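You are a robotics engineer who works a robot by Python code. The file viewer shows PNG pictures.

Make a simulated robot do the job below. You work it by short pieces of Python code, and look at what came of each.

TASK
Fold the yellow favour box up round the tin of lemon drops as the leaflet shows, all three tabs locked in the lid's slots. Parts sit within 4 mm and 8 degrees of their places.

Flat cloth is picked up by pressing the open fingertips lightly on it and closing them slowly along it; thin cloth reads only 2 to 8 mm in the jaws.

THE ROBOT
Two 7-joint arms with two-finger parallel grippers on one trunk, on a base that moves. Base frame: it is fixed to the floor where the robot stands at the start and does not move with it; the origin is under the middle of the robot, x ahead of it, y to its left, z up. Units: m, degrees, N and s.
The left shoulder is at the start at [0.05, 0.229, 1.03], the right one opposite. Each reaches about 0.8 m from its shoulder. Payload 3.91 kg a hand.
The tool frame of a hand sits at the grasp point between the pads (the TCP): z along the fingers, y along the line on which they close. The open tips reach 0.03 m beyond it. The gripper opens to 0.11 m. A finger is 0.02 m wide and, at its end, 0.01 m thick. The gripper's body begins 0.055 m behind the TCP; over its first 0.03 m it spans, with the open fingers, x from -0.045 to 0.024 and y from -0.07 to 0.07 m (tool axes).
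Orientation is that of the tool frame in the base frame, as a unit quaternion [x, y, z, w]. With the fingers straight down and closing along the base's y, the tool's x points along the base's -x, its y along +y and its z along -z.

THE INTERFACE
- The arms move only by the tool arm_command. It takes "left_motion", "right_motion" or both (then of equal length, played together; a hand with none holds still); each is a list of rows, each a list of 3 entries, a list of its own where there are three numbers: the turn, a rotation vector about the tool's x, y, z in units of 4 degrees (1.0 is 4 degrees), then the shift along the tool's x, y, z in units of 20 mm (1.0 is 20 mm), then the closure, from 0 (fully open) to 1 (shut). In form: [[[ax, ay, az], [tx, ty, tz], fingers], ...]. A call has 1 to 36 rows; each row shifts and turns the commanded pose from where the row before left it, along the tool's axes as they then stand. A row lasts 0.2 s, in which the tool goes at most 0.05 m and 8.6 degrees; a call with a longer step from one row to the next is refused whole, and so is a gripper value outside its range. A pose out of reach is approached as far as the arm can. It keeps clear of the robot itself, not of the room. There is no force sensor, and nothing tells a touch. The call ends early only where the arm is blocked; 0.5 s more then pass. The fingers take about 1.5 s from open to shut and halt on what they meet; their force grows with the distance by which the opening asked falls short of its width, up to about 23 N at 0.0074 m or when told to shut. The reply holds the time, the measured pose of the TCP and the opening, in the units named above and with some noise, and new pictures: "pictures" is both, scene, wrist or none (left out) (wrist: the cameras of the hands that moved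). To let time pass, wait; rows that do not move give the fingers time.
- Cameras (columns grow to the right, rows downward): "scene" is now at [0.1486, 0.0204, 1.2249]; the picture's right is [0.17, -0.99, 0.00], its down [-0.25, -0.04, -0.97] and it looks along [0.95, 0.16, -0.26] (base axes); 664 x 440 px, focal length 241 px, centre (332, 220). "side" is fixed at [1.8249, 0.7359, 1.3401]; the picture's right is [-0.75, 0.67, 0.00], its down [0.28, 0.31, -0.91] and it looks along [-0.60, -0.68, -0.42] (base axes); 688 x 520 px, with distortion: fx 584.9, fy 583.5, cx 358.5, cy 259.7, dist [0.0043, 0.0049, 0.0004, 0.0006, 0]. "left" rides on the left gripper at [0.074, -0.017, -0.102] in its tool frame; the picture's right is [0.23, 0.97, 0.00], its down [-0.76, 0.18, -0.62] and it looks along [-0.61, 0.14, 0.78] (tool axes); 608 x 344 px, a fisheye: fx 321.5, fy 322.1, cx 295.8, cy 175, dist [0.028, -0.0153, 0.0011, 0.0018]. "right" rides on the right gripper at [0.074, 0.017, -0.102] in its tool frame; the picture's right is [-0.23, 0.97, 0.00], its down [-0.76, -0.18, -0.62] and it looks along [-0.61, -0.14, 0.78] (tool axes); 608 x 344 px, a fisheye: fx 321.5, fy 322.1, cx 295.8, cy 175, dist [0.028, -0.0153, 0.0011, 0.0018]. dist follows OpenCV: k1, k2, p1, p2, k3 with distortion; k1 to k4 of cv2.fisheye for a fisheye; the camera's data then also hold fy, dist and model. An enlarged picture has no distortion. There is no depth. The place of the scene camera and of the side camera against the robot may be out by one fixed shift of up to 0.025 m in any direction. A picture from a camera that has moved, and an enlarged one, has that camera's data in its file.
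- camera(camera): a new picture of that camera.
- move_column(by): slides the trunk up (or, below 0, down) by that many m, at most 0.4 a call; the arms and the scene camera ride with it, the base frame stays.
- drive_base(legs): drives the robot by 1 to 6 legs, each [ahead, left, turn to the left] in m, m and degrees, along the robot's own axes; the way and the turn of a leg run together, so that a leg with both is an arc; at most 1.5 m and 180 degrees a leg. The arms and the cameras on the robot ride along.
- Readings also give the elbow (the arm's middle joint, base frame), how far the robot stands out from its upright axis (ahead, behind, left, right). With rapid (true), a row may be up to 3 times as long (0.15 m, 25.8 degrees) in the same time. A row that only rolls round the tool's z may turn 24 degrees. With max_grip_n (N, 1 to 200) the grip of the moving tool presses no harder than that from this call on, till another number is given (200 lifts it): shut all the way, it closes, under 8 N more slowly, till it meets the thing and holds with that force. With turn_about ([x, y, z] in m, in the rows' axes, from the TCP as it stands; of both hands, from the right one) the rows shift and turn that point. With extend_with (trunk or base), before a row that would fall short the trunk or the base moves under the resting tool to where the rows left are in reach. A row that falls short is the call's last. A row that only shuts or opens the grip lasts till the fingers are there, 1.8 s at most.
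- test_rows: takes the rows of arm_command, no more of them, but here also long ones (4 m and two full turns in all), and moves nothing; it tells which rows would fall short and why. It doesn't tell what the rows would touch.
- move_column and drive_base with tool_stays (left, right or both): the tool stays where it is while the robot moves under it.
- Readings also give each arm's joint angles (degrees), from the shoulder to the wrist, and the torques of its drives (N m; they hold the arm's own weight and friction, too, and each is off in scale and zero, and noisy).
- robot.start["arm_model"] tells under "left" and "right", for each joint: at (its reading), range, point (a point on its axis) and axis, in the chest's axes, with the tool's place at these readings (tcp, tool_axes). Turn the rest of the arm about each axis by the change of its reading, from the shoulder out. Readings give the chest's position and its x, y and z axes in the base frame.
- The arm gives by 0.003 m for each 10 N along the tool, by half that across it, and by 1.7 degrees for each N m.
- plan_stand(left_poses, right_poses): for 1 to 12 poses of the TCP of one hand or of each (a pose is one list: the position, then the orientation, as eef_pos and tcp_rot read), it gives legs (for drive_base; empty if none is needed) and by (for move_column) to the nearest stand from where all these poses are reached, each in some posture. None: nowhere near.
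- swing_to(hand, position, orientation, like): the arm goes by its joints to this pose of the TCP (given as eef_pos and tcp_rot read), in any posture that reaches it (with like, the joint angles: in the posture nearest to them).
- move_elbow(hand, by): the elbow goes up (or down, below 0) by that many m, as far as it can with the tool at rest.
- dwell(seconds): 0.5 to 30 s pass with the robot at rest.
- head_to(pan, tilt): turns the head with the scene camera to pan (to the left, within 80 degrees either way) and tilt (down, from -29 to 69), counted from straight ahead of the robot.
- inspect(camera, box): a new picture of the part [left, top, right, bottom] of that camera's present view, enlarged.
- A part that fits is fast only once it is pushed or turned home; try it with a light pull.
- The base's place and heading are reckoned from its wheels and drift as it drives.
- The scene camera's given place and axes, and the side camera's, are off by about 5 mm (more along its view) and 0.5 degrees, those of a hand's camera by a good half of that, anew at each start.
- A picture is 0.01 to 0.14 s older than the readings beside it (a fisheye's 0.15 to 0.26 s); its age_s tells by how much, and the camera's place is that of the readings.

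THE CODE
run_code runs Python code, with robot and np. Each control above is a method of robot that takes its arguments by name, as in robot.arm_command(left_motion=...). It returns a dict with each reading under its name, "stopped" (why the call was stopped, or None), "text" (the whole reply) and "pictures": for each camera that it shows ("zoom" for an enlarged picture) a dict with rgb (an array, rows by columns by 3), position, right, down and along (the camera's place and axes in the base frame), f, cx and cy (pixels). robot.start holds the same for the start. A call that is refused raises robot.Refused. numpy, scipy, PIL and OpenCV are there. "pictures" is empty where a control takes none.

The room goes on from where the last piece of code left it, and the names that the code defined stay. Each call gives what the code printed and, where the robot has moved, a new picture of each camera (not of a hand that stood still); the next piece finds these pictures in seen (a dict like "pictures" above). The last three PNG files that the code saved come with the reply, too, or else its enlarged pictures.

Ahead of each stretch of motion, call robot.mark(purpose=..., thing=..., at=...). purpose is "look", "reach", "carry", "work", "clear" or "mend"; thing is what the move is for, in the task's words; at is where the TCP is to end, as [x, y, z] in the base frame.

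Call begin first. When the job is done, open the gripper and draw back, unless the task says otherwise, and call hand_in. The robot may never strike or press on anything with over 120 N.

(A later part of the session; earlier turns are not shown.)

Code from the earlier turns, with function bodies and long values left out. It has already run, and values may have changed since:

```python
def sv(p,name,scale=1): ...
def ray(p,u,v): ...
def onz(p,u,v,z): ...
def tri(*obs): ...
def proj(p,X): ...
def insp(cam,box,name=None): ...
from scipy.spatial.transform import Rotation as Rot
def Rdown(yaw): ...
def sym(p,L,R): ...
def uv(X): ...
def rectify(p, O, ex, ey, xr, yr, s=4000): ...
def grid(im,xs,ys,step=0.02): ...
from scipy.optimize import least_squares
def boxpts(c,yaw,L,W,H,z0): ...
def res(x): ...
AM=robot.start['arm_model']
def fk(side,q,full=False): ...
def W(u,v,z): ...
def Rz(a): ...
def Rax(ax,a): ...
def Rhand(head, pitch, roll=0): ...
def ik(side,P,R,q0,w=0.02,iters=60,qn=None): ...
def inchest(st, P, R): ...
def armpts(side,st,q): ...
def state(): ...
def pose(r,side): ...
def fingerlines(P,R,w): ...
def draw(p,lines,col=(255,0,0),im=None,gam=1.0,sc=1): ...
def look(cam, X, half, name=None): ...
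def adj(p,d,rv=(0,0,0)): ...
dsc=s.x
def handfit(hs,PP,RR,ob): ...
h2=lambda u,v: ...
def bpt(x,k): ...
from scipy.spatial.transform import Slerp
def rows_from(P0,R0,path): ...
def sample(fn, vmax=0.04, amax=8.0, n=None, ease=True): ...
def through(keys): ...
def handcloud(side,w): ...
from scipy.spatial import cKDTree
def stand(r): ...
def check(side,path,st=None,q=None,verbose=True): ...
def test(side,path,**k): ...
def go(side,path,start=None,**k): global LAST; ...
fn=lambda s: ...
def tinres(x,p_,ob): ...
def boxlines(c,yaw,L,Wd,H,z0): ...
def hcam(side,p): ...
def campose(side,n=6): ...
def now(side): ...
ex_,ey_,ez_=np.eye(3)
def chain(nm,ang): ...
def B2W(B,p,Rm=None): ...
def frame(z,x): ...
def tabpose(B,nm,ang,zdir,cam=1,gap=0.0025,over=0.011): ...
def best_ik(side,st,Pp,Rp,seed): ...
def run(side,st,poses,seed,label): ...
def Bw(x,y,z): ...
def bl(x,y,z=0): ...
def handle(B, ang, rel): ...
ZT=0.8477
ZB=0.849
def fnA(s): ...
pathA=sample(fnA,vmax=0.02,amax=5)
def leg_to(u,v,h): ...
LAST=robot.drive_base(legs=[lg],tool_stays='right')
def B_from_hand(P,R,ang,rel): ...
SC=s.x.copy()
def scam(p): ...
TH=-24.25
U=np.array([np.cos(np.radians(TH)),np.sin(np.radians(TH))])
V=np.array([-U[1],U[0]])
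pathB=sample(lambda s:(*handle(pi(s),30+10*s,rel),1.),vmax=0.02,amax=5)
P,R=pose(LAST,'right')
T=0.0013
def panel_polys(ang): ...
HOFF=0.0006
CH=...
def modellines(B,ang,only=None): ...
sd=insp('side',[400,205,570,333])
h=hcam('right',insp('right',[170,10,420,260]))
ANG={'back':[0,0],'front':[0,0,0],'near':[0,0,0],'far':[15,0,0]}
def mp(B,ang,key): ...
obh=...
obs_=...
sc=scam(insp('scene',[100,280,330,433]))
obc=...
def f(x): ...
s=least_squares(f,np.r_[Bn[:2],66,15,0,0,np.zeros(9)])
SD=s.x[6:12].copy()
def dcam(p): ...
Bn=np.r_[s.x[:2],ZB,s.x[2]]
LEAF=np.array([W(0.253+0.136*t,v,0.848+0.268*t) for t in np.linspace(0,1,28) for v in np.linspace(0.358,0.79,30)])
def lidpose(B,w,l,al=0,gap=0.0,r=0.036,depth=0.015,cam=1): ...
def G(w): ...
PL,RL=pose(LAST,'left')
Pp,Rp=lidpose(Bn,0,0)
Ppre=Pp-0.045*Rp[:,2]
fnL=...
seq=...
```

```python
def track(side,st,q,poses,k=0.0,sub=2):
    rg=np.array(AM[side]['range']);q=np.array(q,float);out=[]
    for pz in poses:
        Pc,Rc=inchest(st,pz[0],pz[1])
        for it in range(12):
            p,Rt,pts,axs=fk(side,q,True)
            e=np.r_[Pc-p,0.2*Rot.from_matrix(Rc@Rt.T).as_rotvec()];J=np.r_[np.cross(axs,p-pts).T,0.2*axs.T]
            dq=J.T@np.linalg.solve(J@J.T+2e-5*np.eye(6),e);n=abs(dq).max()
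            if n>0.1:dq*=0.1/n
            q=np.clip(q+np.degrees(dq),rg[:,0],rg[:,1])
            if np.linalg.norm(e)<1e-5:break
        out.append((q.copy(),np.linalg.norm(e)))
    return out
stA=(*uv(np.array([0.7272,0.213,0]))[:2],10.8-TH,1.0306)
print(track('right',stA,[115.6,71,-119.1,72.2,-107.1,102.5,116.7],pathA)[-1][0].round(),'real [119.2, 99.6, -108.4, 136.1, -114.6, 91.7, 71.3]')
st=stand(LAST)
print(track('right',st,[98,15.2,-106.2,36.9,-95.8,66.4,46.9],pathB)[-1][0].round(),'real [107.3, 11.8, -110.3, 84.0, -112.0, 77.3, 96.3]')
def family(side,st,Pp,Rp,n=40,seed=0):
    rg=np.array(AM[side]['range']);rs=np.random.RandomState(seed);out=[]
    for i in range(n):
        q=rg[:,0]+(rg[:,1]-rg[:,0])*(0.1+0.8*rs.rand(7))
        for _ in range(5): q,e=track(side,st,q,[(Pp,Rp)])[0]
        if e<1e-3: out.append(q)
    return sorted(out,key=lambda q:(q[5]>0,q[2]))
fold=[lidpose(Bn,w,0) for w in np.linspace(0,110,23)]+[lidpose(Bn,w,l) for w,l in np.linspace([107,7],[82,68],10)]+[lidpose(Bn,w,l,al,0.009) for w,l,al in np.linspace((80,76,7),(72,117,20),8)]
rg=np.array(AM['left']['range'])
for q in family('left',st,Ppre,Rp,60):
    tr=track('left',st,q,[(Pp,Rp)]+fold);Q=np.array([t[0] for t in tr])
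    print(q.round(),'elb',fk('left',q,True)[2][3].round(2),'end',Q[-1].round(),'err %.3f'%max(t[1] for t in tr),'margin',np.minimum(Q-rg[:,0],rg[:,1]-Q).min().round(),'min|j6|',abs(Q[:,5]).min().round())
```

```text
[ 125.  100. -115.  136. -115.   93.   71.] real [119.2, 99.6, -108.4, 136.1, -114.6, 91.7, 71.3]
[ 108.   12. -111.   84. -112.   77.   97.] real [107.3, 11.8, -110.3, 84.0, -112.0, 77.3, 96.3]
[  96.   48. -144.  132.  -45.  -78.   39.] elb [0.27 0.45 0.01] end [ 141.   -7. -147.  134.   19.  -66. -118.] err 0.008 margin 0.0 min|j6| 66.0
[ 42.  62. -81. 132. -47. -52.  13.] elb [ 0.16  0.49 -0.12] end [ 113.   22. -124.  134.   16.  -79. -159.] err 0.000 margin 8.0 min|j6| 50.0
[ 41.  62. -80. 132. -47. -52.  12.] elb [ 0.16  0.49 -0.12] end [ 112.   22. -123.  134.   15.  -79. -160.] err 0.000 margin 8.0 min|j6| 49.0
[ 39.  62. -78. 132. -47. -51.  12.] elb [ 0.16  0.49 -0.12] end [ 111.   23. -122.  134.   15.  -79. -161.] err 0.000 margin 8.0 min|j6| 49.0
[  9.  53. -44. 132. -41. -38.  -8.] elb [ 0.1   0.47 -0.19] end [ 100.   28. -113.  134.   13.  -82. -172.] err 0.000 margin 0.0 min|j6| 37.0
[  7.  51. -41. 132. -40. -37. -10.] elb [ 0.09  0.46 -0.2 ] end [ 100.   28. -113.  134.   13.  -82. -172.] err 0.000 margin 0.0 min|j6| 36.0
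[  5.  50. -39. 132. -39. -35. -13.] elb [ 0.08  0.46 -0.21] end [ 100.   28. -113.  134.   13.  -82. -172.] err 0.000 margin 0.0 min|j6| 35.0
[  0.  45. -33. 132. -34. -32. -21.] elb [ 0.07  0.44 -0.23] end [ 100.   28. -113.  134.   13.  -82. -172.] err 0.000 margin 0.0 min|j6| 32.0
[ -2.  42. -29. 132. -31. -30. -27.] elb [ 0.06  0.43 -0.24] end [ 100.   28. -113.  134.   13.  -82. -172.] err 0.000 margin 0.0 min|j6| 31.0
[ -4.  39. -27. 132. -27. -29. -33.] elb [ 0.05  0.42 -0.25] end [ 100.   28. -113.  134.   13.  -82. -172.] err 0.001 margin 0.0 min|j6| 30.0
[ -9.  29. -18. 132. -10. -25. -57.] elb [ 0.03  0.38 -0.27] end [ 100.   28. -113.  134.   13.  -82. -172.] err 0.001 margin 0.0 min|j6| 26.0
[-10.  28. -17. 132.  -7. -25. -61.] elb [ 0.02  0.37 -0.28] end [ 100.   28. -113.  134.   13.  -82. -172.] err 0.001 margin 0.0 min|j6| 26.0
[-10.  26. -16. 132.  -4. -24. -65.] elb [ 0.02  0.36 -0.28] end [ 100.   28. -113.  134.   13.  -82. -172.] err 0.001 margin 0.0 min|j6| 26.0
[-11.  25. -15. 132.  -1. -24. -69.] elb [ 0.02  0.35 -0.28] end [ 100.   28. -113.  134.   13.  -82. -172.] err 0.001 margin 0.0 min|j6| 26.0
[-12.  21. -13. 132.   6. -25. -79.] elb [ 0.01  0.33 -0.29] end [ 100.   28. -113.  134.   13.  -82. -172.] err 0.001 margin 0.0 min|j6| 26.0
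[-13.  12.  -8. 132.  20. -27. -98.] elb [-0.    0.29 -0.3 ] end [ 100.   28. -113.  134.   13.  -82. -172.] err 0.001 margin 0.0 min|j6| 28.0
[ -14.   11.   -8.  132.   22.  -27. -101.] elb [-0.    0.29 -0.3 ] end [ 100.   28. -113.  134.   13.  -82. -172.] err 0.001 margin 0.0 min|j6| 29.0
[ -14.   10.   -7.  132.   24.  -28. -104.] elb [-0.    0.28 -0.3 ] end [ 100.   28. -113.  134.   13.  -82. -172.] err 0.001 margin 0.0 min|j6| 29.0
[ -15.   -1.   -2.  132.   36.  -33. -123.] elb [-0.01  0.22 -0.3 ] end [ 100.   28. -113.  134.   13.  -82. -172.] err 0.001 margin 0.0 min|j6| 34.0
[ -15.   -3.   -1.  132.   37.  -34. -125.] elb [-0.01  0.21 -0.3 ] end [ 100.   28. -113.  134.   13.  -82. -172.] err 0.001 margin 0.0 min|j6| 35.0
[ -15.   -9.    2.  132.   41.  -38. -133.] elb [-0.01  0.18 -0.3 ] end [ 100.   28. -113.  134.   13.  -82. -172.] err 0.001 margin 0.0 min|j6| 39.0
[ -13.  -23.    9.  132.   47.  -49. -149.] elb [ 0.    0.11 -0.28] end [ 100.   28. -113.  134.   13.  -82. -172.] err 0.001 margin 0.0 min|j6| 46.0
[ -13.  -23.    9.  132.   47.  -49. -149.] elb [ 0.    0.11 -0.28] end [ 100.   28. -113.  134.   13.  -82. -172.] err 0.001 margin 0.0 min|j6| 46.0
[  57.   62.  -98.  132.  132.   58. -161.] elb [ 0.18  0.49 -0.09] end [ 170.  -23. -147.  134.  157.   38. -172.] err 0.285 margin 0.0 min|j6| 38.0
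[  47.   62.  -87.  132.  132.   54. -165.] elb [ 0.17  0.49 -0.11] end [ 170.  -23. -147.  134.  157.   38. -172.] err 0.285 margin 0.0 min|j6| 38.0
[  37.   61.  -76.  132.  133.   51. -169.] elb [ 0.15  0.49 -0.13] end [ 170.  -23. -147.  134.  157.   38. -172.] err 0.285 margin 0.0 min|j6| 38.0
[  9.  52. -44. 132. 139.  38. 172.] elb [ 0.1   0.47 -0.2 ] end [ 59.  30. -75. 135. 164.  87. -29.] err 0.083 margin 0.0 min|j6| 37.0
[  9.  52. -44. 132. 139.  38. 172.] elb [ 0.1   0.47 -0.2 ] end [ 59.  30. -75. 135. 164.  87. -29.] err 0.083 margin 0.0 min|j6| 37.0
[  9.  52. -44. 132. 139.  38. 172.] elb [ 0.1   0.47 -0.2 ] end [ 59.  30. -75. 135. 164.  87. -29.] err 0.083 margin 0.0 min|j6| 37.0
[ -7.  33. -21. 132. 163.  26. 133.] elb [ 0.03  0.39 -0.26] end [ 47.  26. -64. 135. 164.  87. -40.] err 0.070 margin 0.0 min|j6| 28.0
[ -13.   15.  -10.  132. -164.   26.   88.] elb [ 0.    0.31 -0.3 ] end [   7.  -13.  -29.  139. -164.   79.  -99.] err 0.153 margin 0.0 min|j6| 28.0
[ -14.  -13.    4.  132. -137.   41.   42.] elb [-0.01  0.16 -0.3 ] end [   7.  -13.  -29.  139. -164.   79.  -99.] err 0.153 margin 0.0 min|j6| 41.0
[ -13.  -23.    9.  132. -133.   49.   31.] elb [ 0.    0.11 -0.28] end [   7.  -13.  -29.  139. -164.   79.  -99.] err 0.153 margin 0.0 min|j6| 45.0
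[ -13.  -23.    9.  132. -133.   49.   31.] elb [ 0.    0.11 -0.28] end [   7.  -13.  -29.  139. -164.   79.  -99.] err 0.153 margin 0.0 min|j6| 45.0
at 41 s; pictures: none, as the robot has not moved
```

```python
def tabpose(B,nm,ang,zdir,cam=1,gap=0.006,over=0.006,psi=0,al=0):
    pts,ds=chain(nm,ang);e=ds[2];o=CH[nm][0];n=np.cross(np.cross(ez_,o),e)  # n: outer face
    c,s_=np.cos(np.radians(psi)),np.sin(np.radians(psi))
    Rm=frame(zdir*c-e*s_,cam*e);xe=Rm[:,0]*cam
    tip=pts[2]+gap*e+zdir*over+0.01*xe          # gap, over: place of the pad's inner tip corner
    if al:
        ax=np.cross(Rm[:,2],n);Rm=Rax(ax,al)@Rm
    return B2W(B,tip-0.03*Rm[:,2],Rm)
def summ(side,st,q,poses,lab):
    rg=np.array(AM[side]['range']);tr=track(side,st,q,poses);Q=np.array([t[0] for t in tr])
    cl=min(np.min([uv(c)[2]-ZT if uv(c)[0]>-0.003 else 9 for c in pz[0]+handcloud(side,0.002)@pz[1].T]) for pz in poses[::2]+poses[-1:])
    print(lab,Q[0].round(),'->',Q[-1].round(),'err %.3f'%max(t[1] for t in tr),'margin',np.minimum(Q-rg[:,0],rg[:,1]-Q).min(0).round(),'min|j6|',abs(Q[:,5]).min().round(),'tbl %.3f'%cl);return Q[-1]
def lin(a,b,n): 
    f=through([(0,a[0],a[1],0),(1,b[0],b[1],0)]);return [f(s)[:2] for s in np.linspace(0,1,n+1)[1:]]
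P,R=pose(LAST,'right')
for z in(1.0325,1.13,1.18):
    st=(*stand(LAST)[:3],z);print(z)
    for seed in([42,62,-81,120,-47,-52,13],[20,55,-55,120,-45,-40,0]):
        q=track('left',st,seed,[(Ppre,Rp)]*4)[-1][0];summ('left',st,q,fold,' lid')
    q=track('right',st,LAST['right_joint angles'],[(P,R)]*3)[-1][0]
    a=tabpose(Bn,'far',[13.5,0,0],ex_,1,al=35)
    q=summ('right',st,q,lin((P,R),a,15),' to far')
    far=[tabpose(Bn,'far',[w,0,0],ex_,1,al=al) for w,al in np.linspace((13.5,35),(60,0),10)]+[tabpose(Bn,'far',x,ex_,1) for x in np.linspace([60,0,0],[62,25,118],20)]
    q=summ('right',st,q,far,' far')
```

```text
1.0325
 lid [ 46.  56. -80. 125. -42. -50.  11.] -> [ 113.   22. -124.  134.   16.  -79. -159.] err 0.000 margin [ 57.  45.  23.   8. 122.  27.  13.] min|j6| 50.0 tbl 9.000
 lid [ 25.  51. -56. 125. -39. -41.  -4.] -> [ 101.   28. -113.  134.   13.  -82. -172.] err 0.000 margin [ 69.  51.  34.   8. 125.  32.   0.] min|j6| 41.0 tbl 9.000
 to far [ 107.   15. -109.   86. -112.   74.   96.] -> [ 81.  34. -80.  68. -66.  43.  32.] err 0.000 margin [63. 38. 38. 57. 52. 41. 76.] min|j6| 41.0 tbl 0.013
 far [ 81.  34. -80.  68. -66.  43.  32.] -> [  39.   24.  -24.   87.  -74.   52. -172.] err 0.006 margin [89. 47. 67. 56. 90. 63.  0.] min|j6| 31.0 tbl 0.007
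1.13
 lid [ 37.  50. -83. 110. -62. -49.  26.] -> [  88.   24. -123.  126.   -4.  -82. -165.] err 0.000 margin [ 82.  47.  24.  17. 102.  32.   7.] min|j6| 49.0 tbl 9.000
 lid [ 15.  44. -55. 110. -65. -34.  15.] -> [  82.   27. -116.  126.   -6.  -82. -172.] err 0.000 margin [81. 50. 31. 17. 99. 33.  0.] min|j6| 34.0 tbl 9.000
 to far [  98.   13. -115.   84. -121.   68.  103.] -> [ 71.  31. -81.  62. -61.  37.  20.] err 0.000 margin [72. 36. 32. 59. 43. 47. 69.] min|j6| 30.0 tbl 0.013
 far [ 71.  31. -81.  62. -61.  37.  20.] -> [  29.   13.  -12.   78.  -81.   62. -172.] err 0.059 margin [95. 36. 66. 60. 83. 53.  0.] min|j6| 29.0 tbl 0.007
1.18
 lid [ 34.  46. -85. 100. -71. -49.  34.] -> [  77.   26. -120.  120.  -13.  -80. -168.] err 0.000 margin [93. 49. 27. 24. 93. 35.  4.] min|j6| 49.0 tbl 9.000
 lid [ 13.  40. -56. 100. -80. -33.  28.] -> [  73.   27. -116.  120.  -15.  -79. -172.] err 0.001 margin [79. 50. 31. 24. 84. 36.  0.] min|j6| 33.0 tbl 9.000
 to far [  93.   11. -118.   81. -125.   64.  106.] -> [ 66.  28. -80.  56. -58.  36.  11.] err 0.000 margin [77. 34. 29. 54. 39. 51. 66.] min|j6| 24.0 tbl 0.013
 far [ 66.  28. -80.  56. -58.  36.  11.] -> [  27.    8.   -7.   70.  -82.   66. -172.] err 0.091 margin [93. 31. 67. 54. 82. 49.  0.] min|j6| 30.0 tbl 0.007
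at 41 s; pictures: none, as the robot has not moved
```

```python
st=stand(LAST)
Ps,Rs=tabpose(Bn,'far',[13.5,0,0],ex_,1,gap=0.0,al=35);Pready=Ps-0.06*Rs[:,2]
fn=through([(0,P,R,0),(0.3,P+W(0.015,-0.01,0.035)-W(0,0,0),Slerp([0,1],Rot.from_matrix([R,Rs]))(0.25).as_matrix(),0.1),(1,Pready,Rs,G(0.024))])
pathR=sample(fn,vmax=0.03,amax=7);check('right',pathR);test('right',pathR)
tinc=np.array([B2W(Bn,np.array([x,y,z])) for x in np.linspace(-.0275,.0275,8) for y in np.linspace(-.047,.047,12) for z in(0.02,0.0425)])
def surf(B,ang,only=None):
    o=[]
    for k,pl in panel_polys(ang).items():
        if k[0]=='s' or (only and not any(k.startswith(x) for x in only)):continue
        n1=int(np.linalg.norm(pl[1]-pl[0])/0.003)+2;n2=int(np.linalg.norm(pl[3]-pl[0])/0.003)+2
        for a in np.linspace(0,1,n1): o+=list(np.linspace(pl[0]+(pl[1]-pl[0])*a,pl[3]+(pl[2]-pl[3])*a,n2))
    return np.array(B[:3])+np.array(o)@Rz(B[3]).T
def handdist(side,Pp,Rp,w,pts):
    q=(pts-Pp)@Rp;cy=0.019 if side=='right' else -0.019;out={}
    bx={'body':[([-.024,-.07,-.115],[.024,.07,-.055]),([-.045,-.022,-.10],[0,.022,-.055]),([-.04,-.04,-.24],[.04,.04,-.115])],'cam':[([.062,cy-.02,-.135],[.104,cy+.02,-.093])],
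        'f+':[([-.01,w/2,.006],[.01,w/2+.0107,.03]),([-.011,w/2,-.055],[.011,w/2+.017,.008])],'f-':[([-.01,-w/2-.0107,.006],[.01,-w/2,.03]),([-.011,-w/2-.017,-.055],[.011,-w/2,.008])]}
    for k,bs_ in bx.items():
        d=9
        for lo,hi in bs_:
            e=np.maximum(np.array(lo)-q,q-np.array(hi));d=min(d,(np.linalg.norm(np.maximum(e,0),axis=1)+np.minimum(e.max(1),0)).min())
        out[k]=round(float(d)*1000,1)
    return out
obst=np.r_[surf(Bn,ANG),tinc]
print([min(handdist('right',p,r_,0.11*(1-g),obst).values()) for p,r_,g in pathR])
Pp,Rp=lidpose(Bn,0,0);Ppre=Pp-0.045*Rp[:,2]+[0,0,0.0]
qT=track('left',st,[46,60,-84,132,-47,-53,15],[(Ppre,Rp)]*4)[-1][0];print(qT)
q0=np.array(LAST['left_joint angles']);Rb=Rz(TH+st[2]);o=W(st[0],st[1],st[3])
for s_ in np.linspace(0,1,11):
    p,Rt=fk('left',q0+(qT-q0)*s_);p=o+Rb@p;Rt=Rb@Rt;U_=np.array([uv(c) for c in p+handcloud('left',0.11)@Rt.T]);on=U_[U_[:,0]>-0.003]
    print(uv(p),min(handdist('left',p,Rt,0.11,obst).values()),(on[:,2].min()-ZT).round(3) if len(on) else 9)
```

```text
0 [ 106.   15. -106.   86. -113.   77.   94.] err 0.000 0.0 leaf hand 0.122 arm 0.286 table 0.036 elbow [-0.0227 -0.0619  1.1117]
3 [ 100.   29.  -94.   88. -108.   65.   82.] err 0.000 0.0 leaf hand 0.139 arm 0.297 table 0.046 elbow [-0.0147 -0.1328  1.0815]
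6 [ 89.  39. -82.  86. -93.  53.  63.] err 0.000 0.0 leaf hand 0.152 arm 0.306 table 0.042 elbow [-0.0201 -0.1846  1.0325]
9 [ 77.  43. -70.  78. -72.  50.  37.] err 0.000 0.0 leaf hand 0.167 arm 0.324 table 0.039 elbow [-0.0302 -0.2059  0.9868]
every row is in reach
[25.2, 35.7, 35.1, 30.5, 27.7, 26.9, 27.4, 28.7, 31.4, 33.4]
[ 45.0343  62.167  -84.936  132.0542 -47.6514 -53.5625  14.0175]
[-0.1146  0.345   1.1344] 225.4 9
[-0.0847  0.3169  1.0832] 178.6 9
[-0.0628  0.2889  1.0425] 135.1 0.264
[-0.0466  0.2655  1.0119] 100.6 0.162
[-0.0344  0.2507  0.9891] 84.8 0.137
[-0.0252  0.2473  0.9708] 66.5 0.11
[-0.0197  0.2565  0.9533] 34.6 0.077
[-0.0197  0.278   0.9333] 16.9 0.04
[-0.0282  0.3098  0.9089] -2.9 0.004
[-0.0481  0.3489  0.8799] 16.9 9
[-0.0822  0.3914  0.8484] 62.1 9
at 41 s; pictures: scene, side
```

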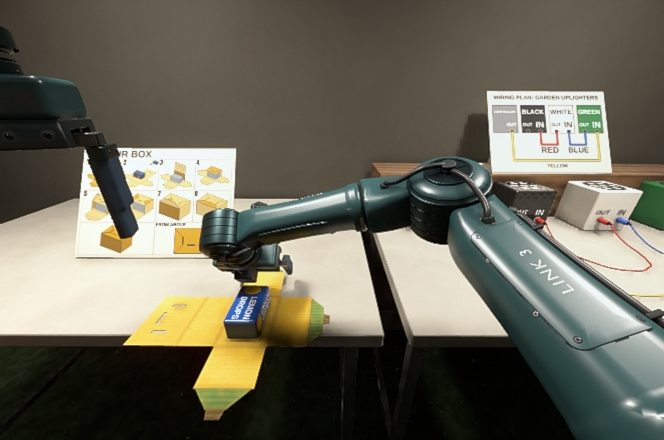

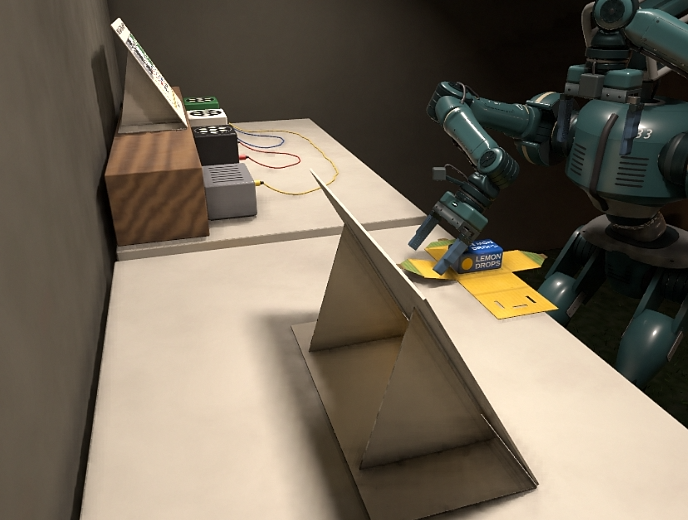

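```python
robot.mark(purpose='clear',thing='side wall of the favour box',at=list(Pready))
go('right',pathR)
for dz,du,dv in[(0.05,0.0,0.0),(0.06,0.015,0.01),(0.07,0.02,0.02)]:
    Pt=Ppre+np.r_[du*U+dv*V,dz]
    qT=track('left',st,[55,62,-88,135,-40,-55,10],[(Pt,Rp)]*4)[-1][0];m=[]
    for s_ in np.linspace(0,1,21):
        p,Rt=fk('left',q0+(qT-q0)*s_);p=o+Rb@p;Rt=Rb@Rt;m.append(min(handdist('left',p,Rt,0.11,obst).values()))
    print(dz,qT.round(),min(m));summ('left',st,qT,lin((Pt,Rp),(Ppre,Rp),5)+fold,'')
```

```text
right rows 10 stopped None t 43.8 P [ 1.0599 -0.0311  0.9226] err mm [ 1.1 -0.1 -0.5] deg [-0.1  0.2 -0.4] w 0.0739 q [83.1, 43.3, -79.4, 77.9, -65.3, 46.0, 35.6]
0.05 [ 56.  65. -87. 138. -36. -55.  10.] 9.1
 [ 55.  64. -88. 137. -39. -55.  11.] -> [ 119.   17. -129.  134.   17.  -77. -152.] err 0.000 margin [ 51.  40.  18.   7. 116.  26.  20.] min|j6| 52.0 tbl 9.000
0.06 [ 59.  65. -86. 136. -33. -53.   9.] 12.3
 [ 57.  64. -87. 136. -36. -53.  11.] -> [ 119.   17. -129.  134.   17.  -77. -152.] err 0.000 margin [ 51.  40.  18.   8. 116.  26.  20.] min|j6| 52.0 tbl 9.000
0.07 [ 60.  66. -85. 136. -30. -51.   9.] 10.6
 [ 58.  66. -86. 135. -34. -51.  11.] -> [ 119.   18. -129.  134.   17.  -77. -152.] err 0.000 margin [ 51.  41.  18.   8. 116.  26.  20.] min|j6| 51.0 tbl 9.000
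at 44 s; pictures: scene, right, side
```

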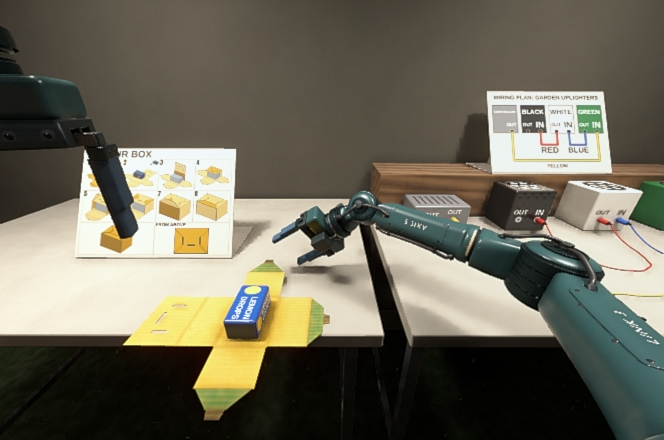

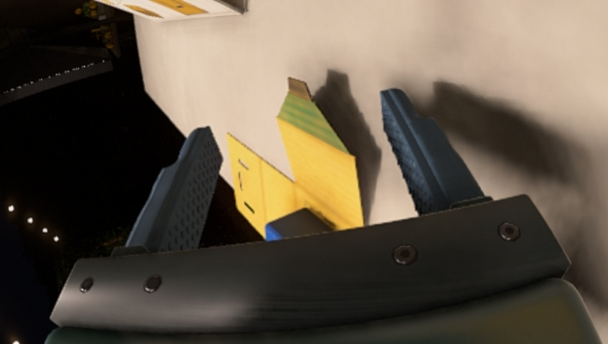

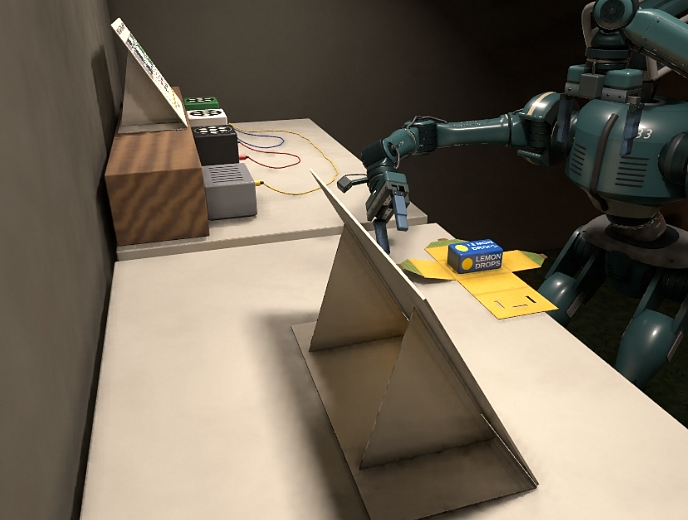

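```python
Pt=Ppre+np.r_[0.02*U+0.03*V,0.11]
qT=track('left',st,[65,66,-85,135,-25,-50,8],[(Pt,Rp)]*4)[-1][0];m=[]
for s_ in np.linspace(0,1,21):
    p,Rt=fk('left',q0+(qT-q0)*s_);p=o+Rb@p;Rt=Rb@Rt;m.append(min(handdist('left',p,Rt,0.11,obst).values()))
print(qT.round(),min(m));summ('left',st,qT,lin((Pt,Rp),(Ppre,Rp),8)+fold,'')
if min(m)>30:
    robot.mark(purpose='reach',thing='lid of the favour box',at=list(Pp))
    LAST=robot.swing_to(hand='left',position=[float(x) for x in Pt],orientation=[float(x) for x in Rot.from_matrix(Rp).as_quat()],like=[float(x) for x in qT]);print(LAST['text'])
```

```text
[ 68.  69. -84. 138. -20. -49.   6.] 44.8
 [ 65.  69. -85. 138. -24. -50.   7.] -> [ 120.   17. -130.  134.   17.  -76. -151.] err 0.000 margin [ 50.  40.  17.   6. 116.  25.  21.] min|j6| 50.0 tbl 9.000
t: 48.2
left_eef_pos: [0.932, 0.2951, 0.9592]
left_tcp_rot: [0.593, 0.383, 0.385, 0.594]
left_grip_width: 0.11
left_joint angles: [61.6, 69.1, -77.7, 137.6, -19.6, -47.6, 3.2]
left_joint torques: [7.57, 1.82, 4.93, 1.5, -0.75, -0.07, -0.14]
left_elbow: [0.649, 0.6541, 0.9778]
right_eef_pos: [1.0597, -0.0316, 0.9227]
right_tcp_rot: [0.872, -0.133, 0.199, -0.426]
right_grip_width: 0.0242
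right_joint angles: [84.2, 43.6, -81.7, 77.9, -63.4, 44.8, 34.5]
right_joint torques: [11.62, 1.12, 8.69, 0.55, 0.35, -0.44, -0.07]
right_elbow: [0.7032, -0.2941, 1.016]
trunk travel left (down, up): [-0.252, 0.251]
robot x, y, heading: [0.4464, 0.1534, -4.0]
stands out: [0.67, 0.295, 0.572, 0.494]
chest position: [0.4465, 0.1516, 1.0344]
chest axes: [[0.9975, -0.0706, 0.0], [0.0706, 0.9975, 0.0], [0.0, 0.0, 1.0]]
head pan, tilt: [-19.9, 24.9]
at 48 s; pictures: scene, right, left, side
```

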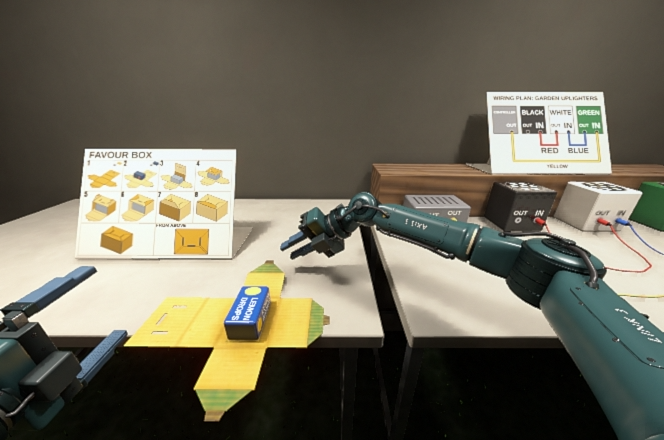

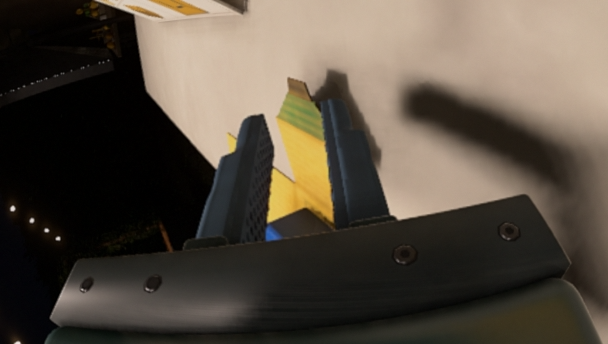

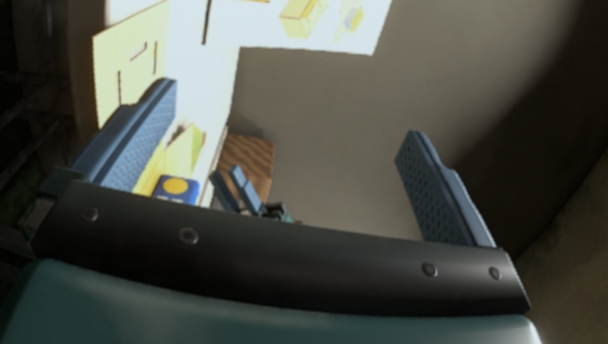

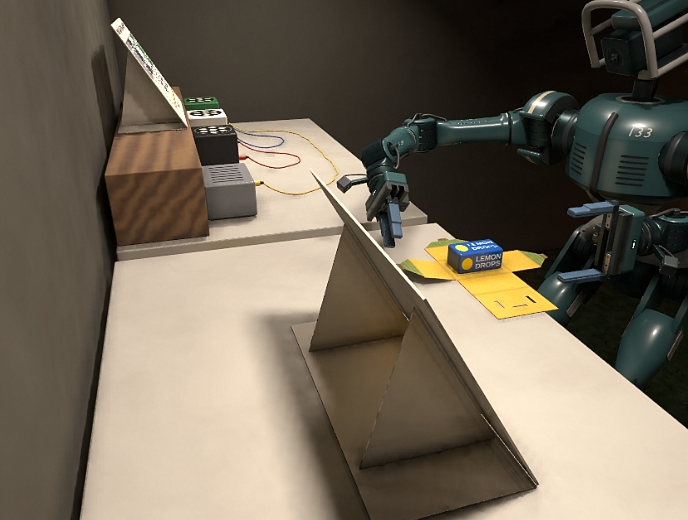

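```python
st=stand(LAST);PL,RL=pose(LAST,'left')
Pp,Rp=lidpose(Bn,0,0);zt=Rp[:,2]
fn=through([(0,PL,RL,G(0.03)),(0.6,Pp-0.033*zt+[0,0,0.025],Rp,G(0.03)),(0.8,Pp-0.027*zt+[0,0,0.002],Rp,G(0.03)),(1,Pp-0.002*zt,Rp,G(0.03))])
pathL=sample(fn,vmax=0.02)
seq=pathL[2::3]+[(*lidpose(Bn,w,0),1) for w in np.linspace(0,110,12)]+[(*lidpose(Bn,w,l),1) for w,l in np.linspace([103,17],[82,68],4)]+[(*lidpose(Bn,w,l,al,0.009),1) for w,l,al in[(79,84,12),(76,100,20),(72,117,20)]]
test('left',seq)
print([min(handdist('left',p,r_,0.11 if i<3 else 0.07 if i<6 else 0.03,obst).values()) for i,(p,r_,g) in enumerate(pathL)])
go('left',pathL,max_grip_n=200)
PL,RL=pose(LAST,'left')
sd=dcam(insp('side',[470,250,600,348]));hl=hcam('left',insp('left',[180,0,420,240]))
L=modellines(Bn,ANG)+fingerlines(PL,RL,LAST['left_grip_width']+0.0014)
sv(draw(sd,L,sc=2),'a.png');sv(draw(hl,L,sc=2),'b.png')
```

```text
every row is in reach
[38.7, 26.0, 18.0, 20.2, 18.5, 23.5, 18.2, 14.6, 14.4]
left rows 9 stopped None t 50.4 P [0.9394 0.2578 0.8491] err mm [-0.8 -0.1  0.7] deg [ 0.   0.2 -0. ] w 0.0294 q [50.5, 56.8, -85.7, 125.1, -42.9, -51.4, 13.5]
at 50 s; pictures: scene, left, side, a.png, b.png
```

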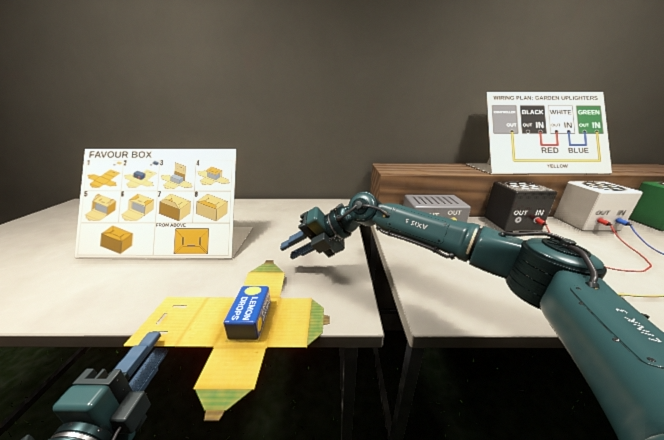

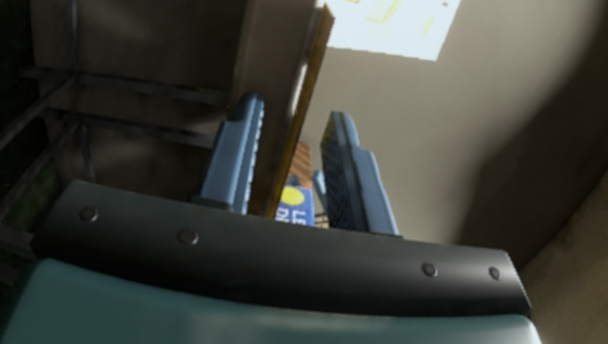

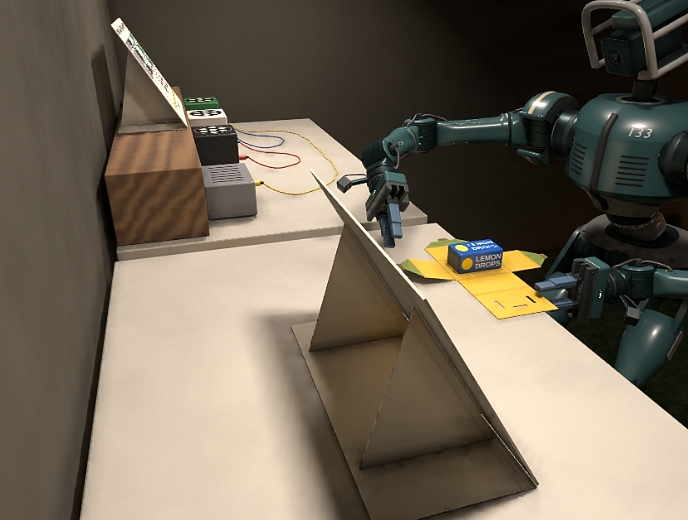

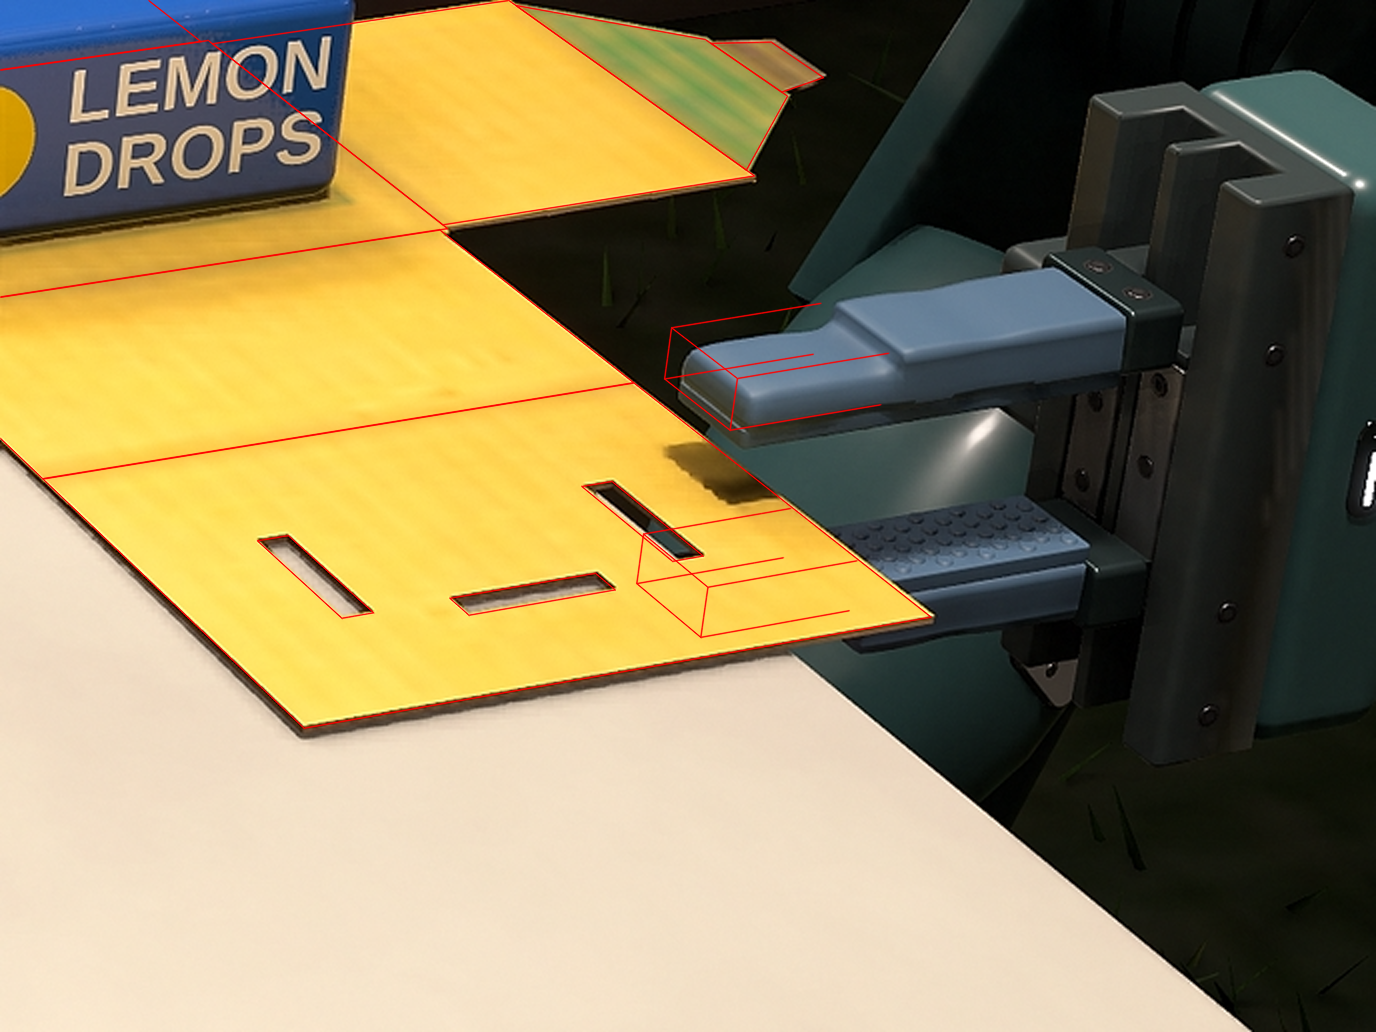

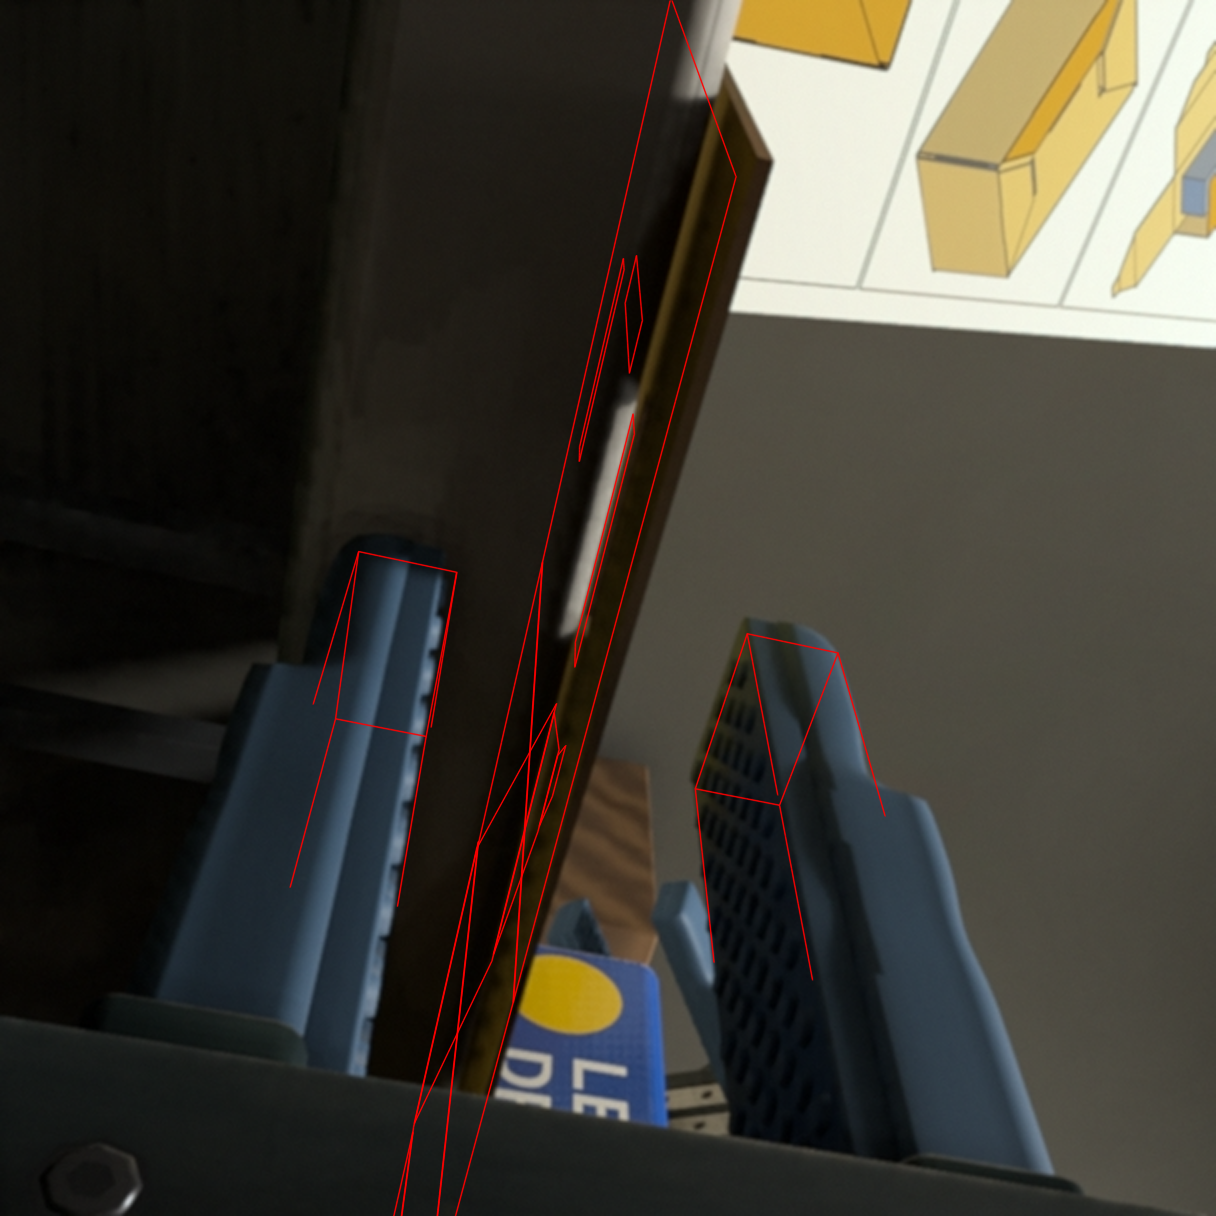

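```python
sc=scam(insp('scene',[115,300,225,373]));sv(draw(sc,L,sc=2,gam=0.7),'a.png')
sv(draw(sc,[],sc=2,gam=0.6),'b.png')
print({k:sc[k] for k in('position','along')})
```

```text
{'position': array([0.5763, 0.0904, 1.2193]), 'along': array([ 0.8247, -0.3716, -0.4264])}
at 50 s; pictures: a.png, b.png
```

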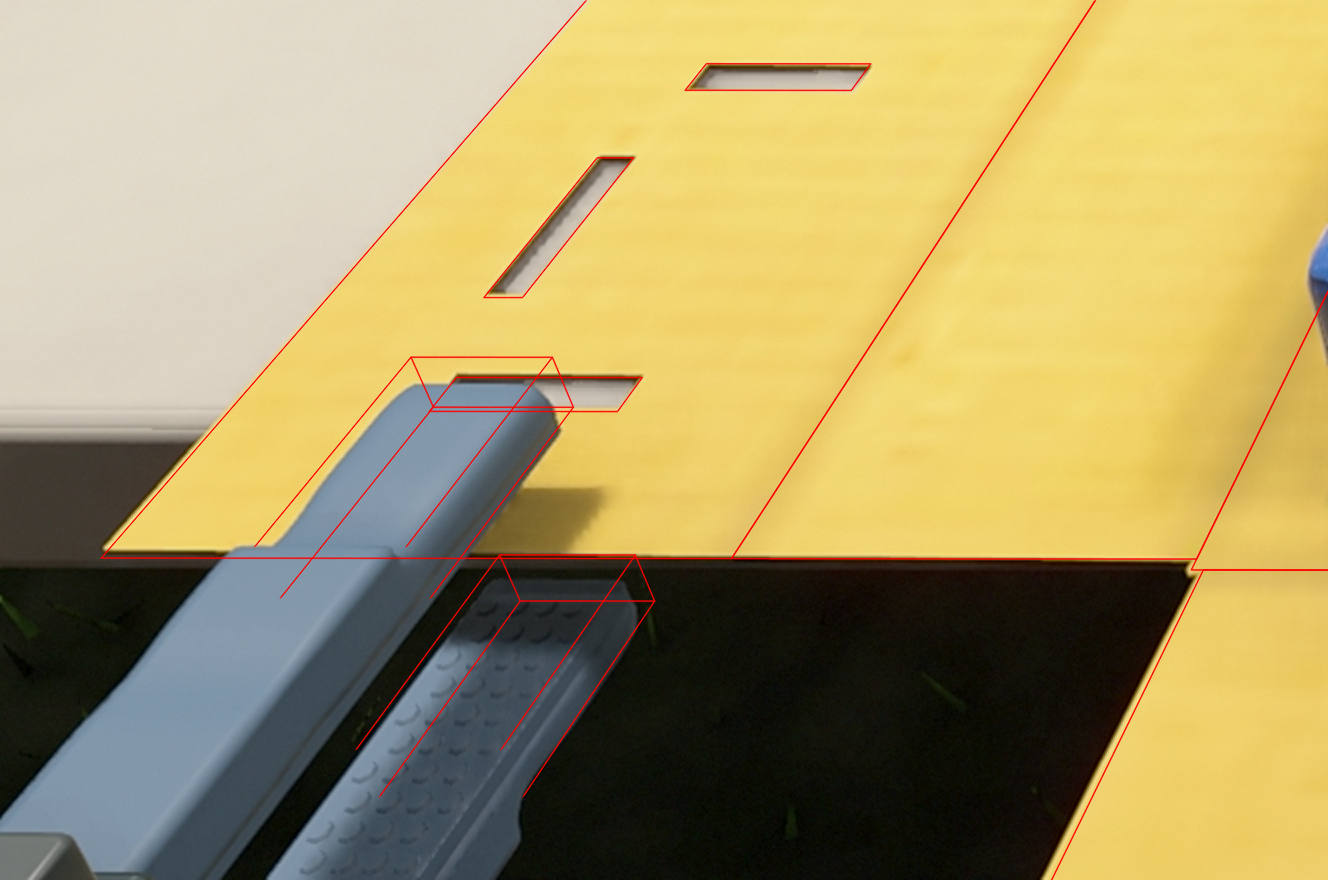

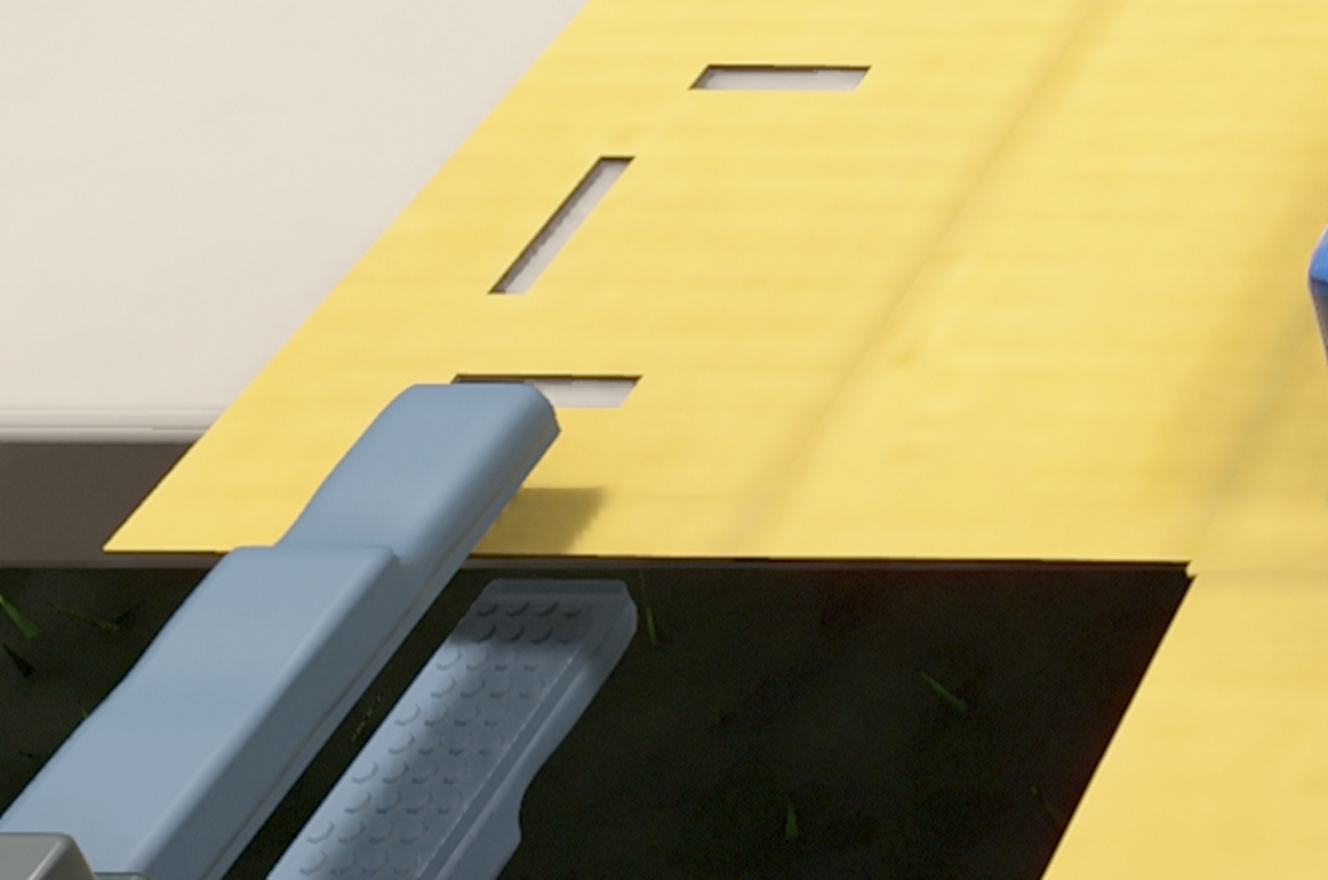

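```python
w=LAST['left_grip_width']/2+0.0007
up=np.sign(RL[2,1])
ob=[(sc,[-.01,up*w,.03],(561,430)),(sc,[.01,-up*w,.03],(494,580)),(sc,[-.01,-up*w,.03],(627,580)),(sd,[-.01,up*w,.03],(677,396)),(sd,[.01,up*w,.03],(745,447))]
s=least_squares(lambda d:np.concatenate([proj(p,PL+d+RL@np.array(X))[0]-h2(*c) for p,X,c in ob]),np.zeros(3));print(s.x,s.x[:2]@U,s.x[:2]@V,s.fun.round(1))
OFF={'left':s.x.copy(),'right':np.zeros(3)}
def gox(side,path,**k):
    # path in the frame of the fitted cameras; corrected by the hand's own offset
    return go(side,[(np.array(p)-OFF[side],r_,g) for p,r_,g in path],**k)
def real(side):
    p,r_=pose(LAST,side);return p+OFF[side],r_
Pp,Rp=lidpose(Bn+[0,0,0.0008,0],0,0,depth=0.014)
gox('left',[(0.5*(real('left')[0]+Pp),Rp,G(0.02)),(Pp,Rp,G(0.01)),(Pp,Rp,1)],max_grip_n=8)
PL,RL=real('left')
sd=dcam(insp('side',[470,250,600,348]));sc=scam(insp('scene',[115,300,225,373]))
L=modellines(Bn,ANG)+fingerlines(PL,RL,LAST['left_grip_width']+0.0014)
sv(draw(sd,L,sc=2),'a.png');sv(draw(sc,L,sc=2),'b.png')
```

```text
[-0.0013  0.0018 -0.003 ] -0.0018872311682069994 0.0010792238023072365 [ 1.1  1.4 -2.2 -0.1 -0.8 -0.1 -1.  -0.6 -2.2 -0.3]
left rows 3 stopped None t 52.5 P [0.941  0.2553 0.8513] err mm [-1.4 -0.4 -0.9] deg [ 0.1 -0.1 -0.2] w 0.0007 q [50.8, 56.1, -85.3, 124.7, -42.5, -51.5, 13.1]
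at 53 s; pictures: scene, left, side, a.png, b.png
```

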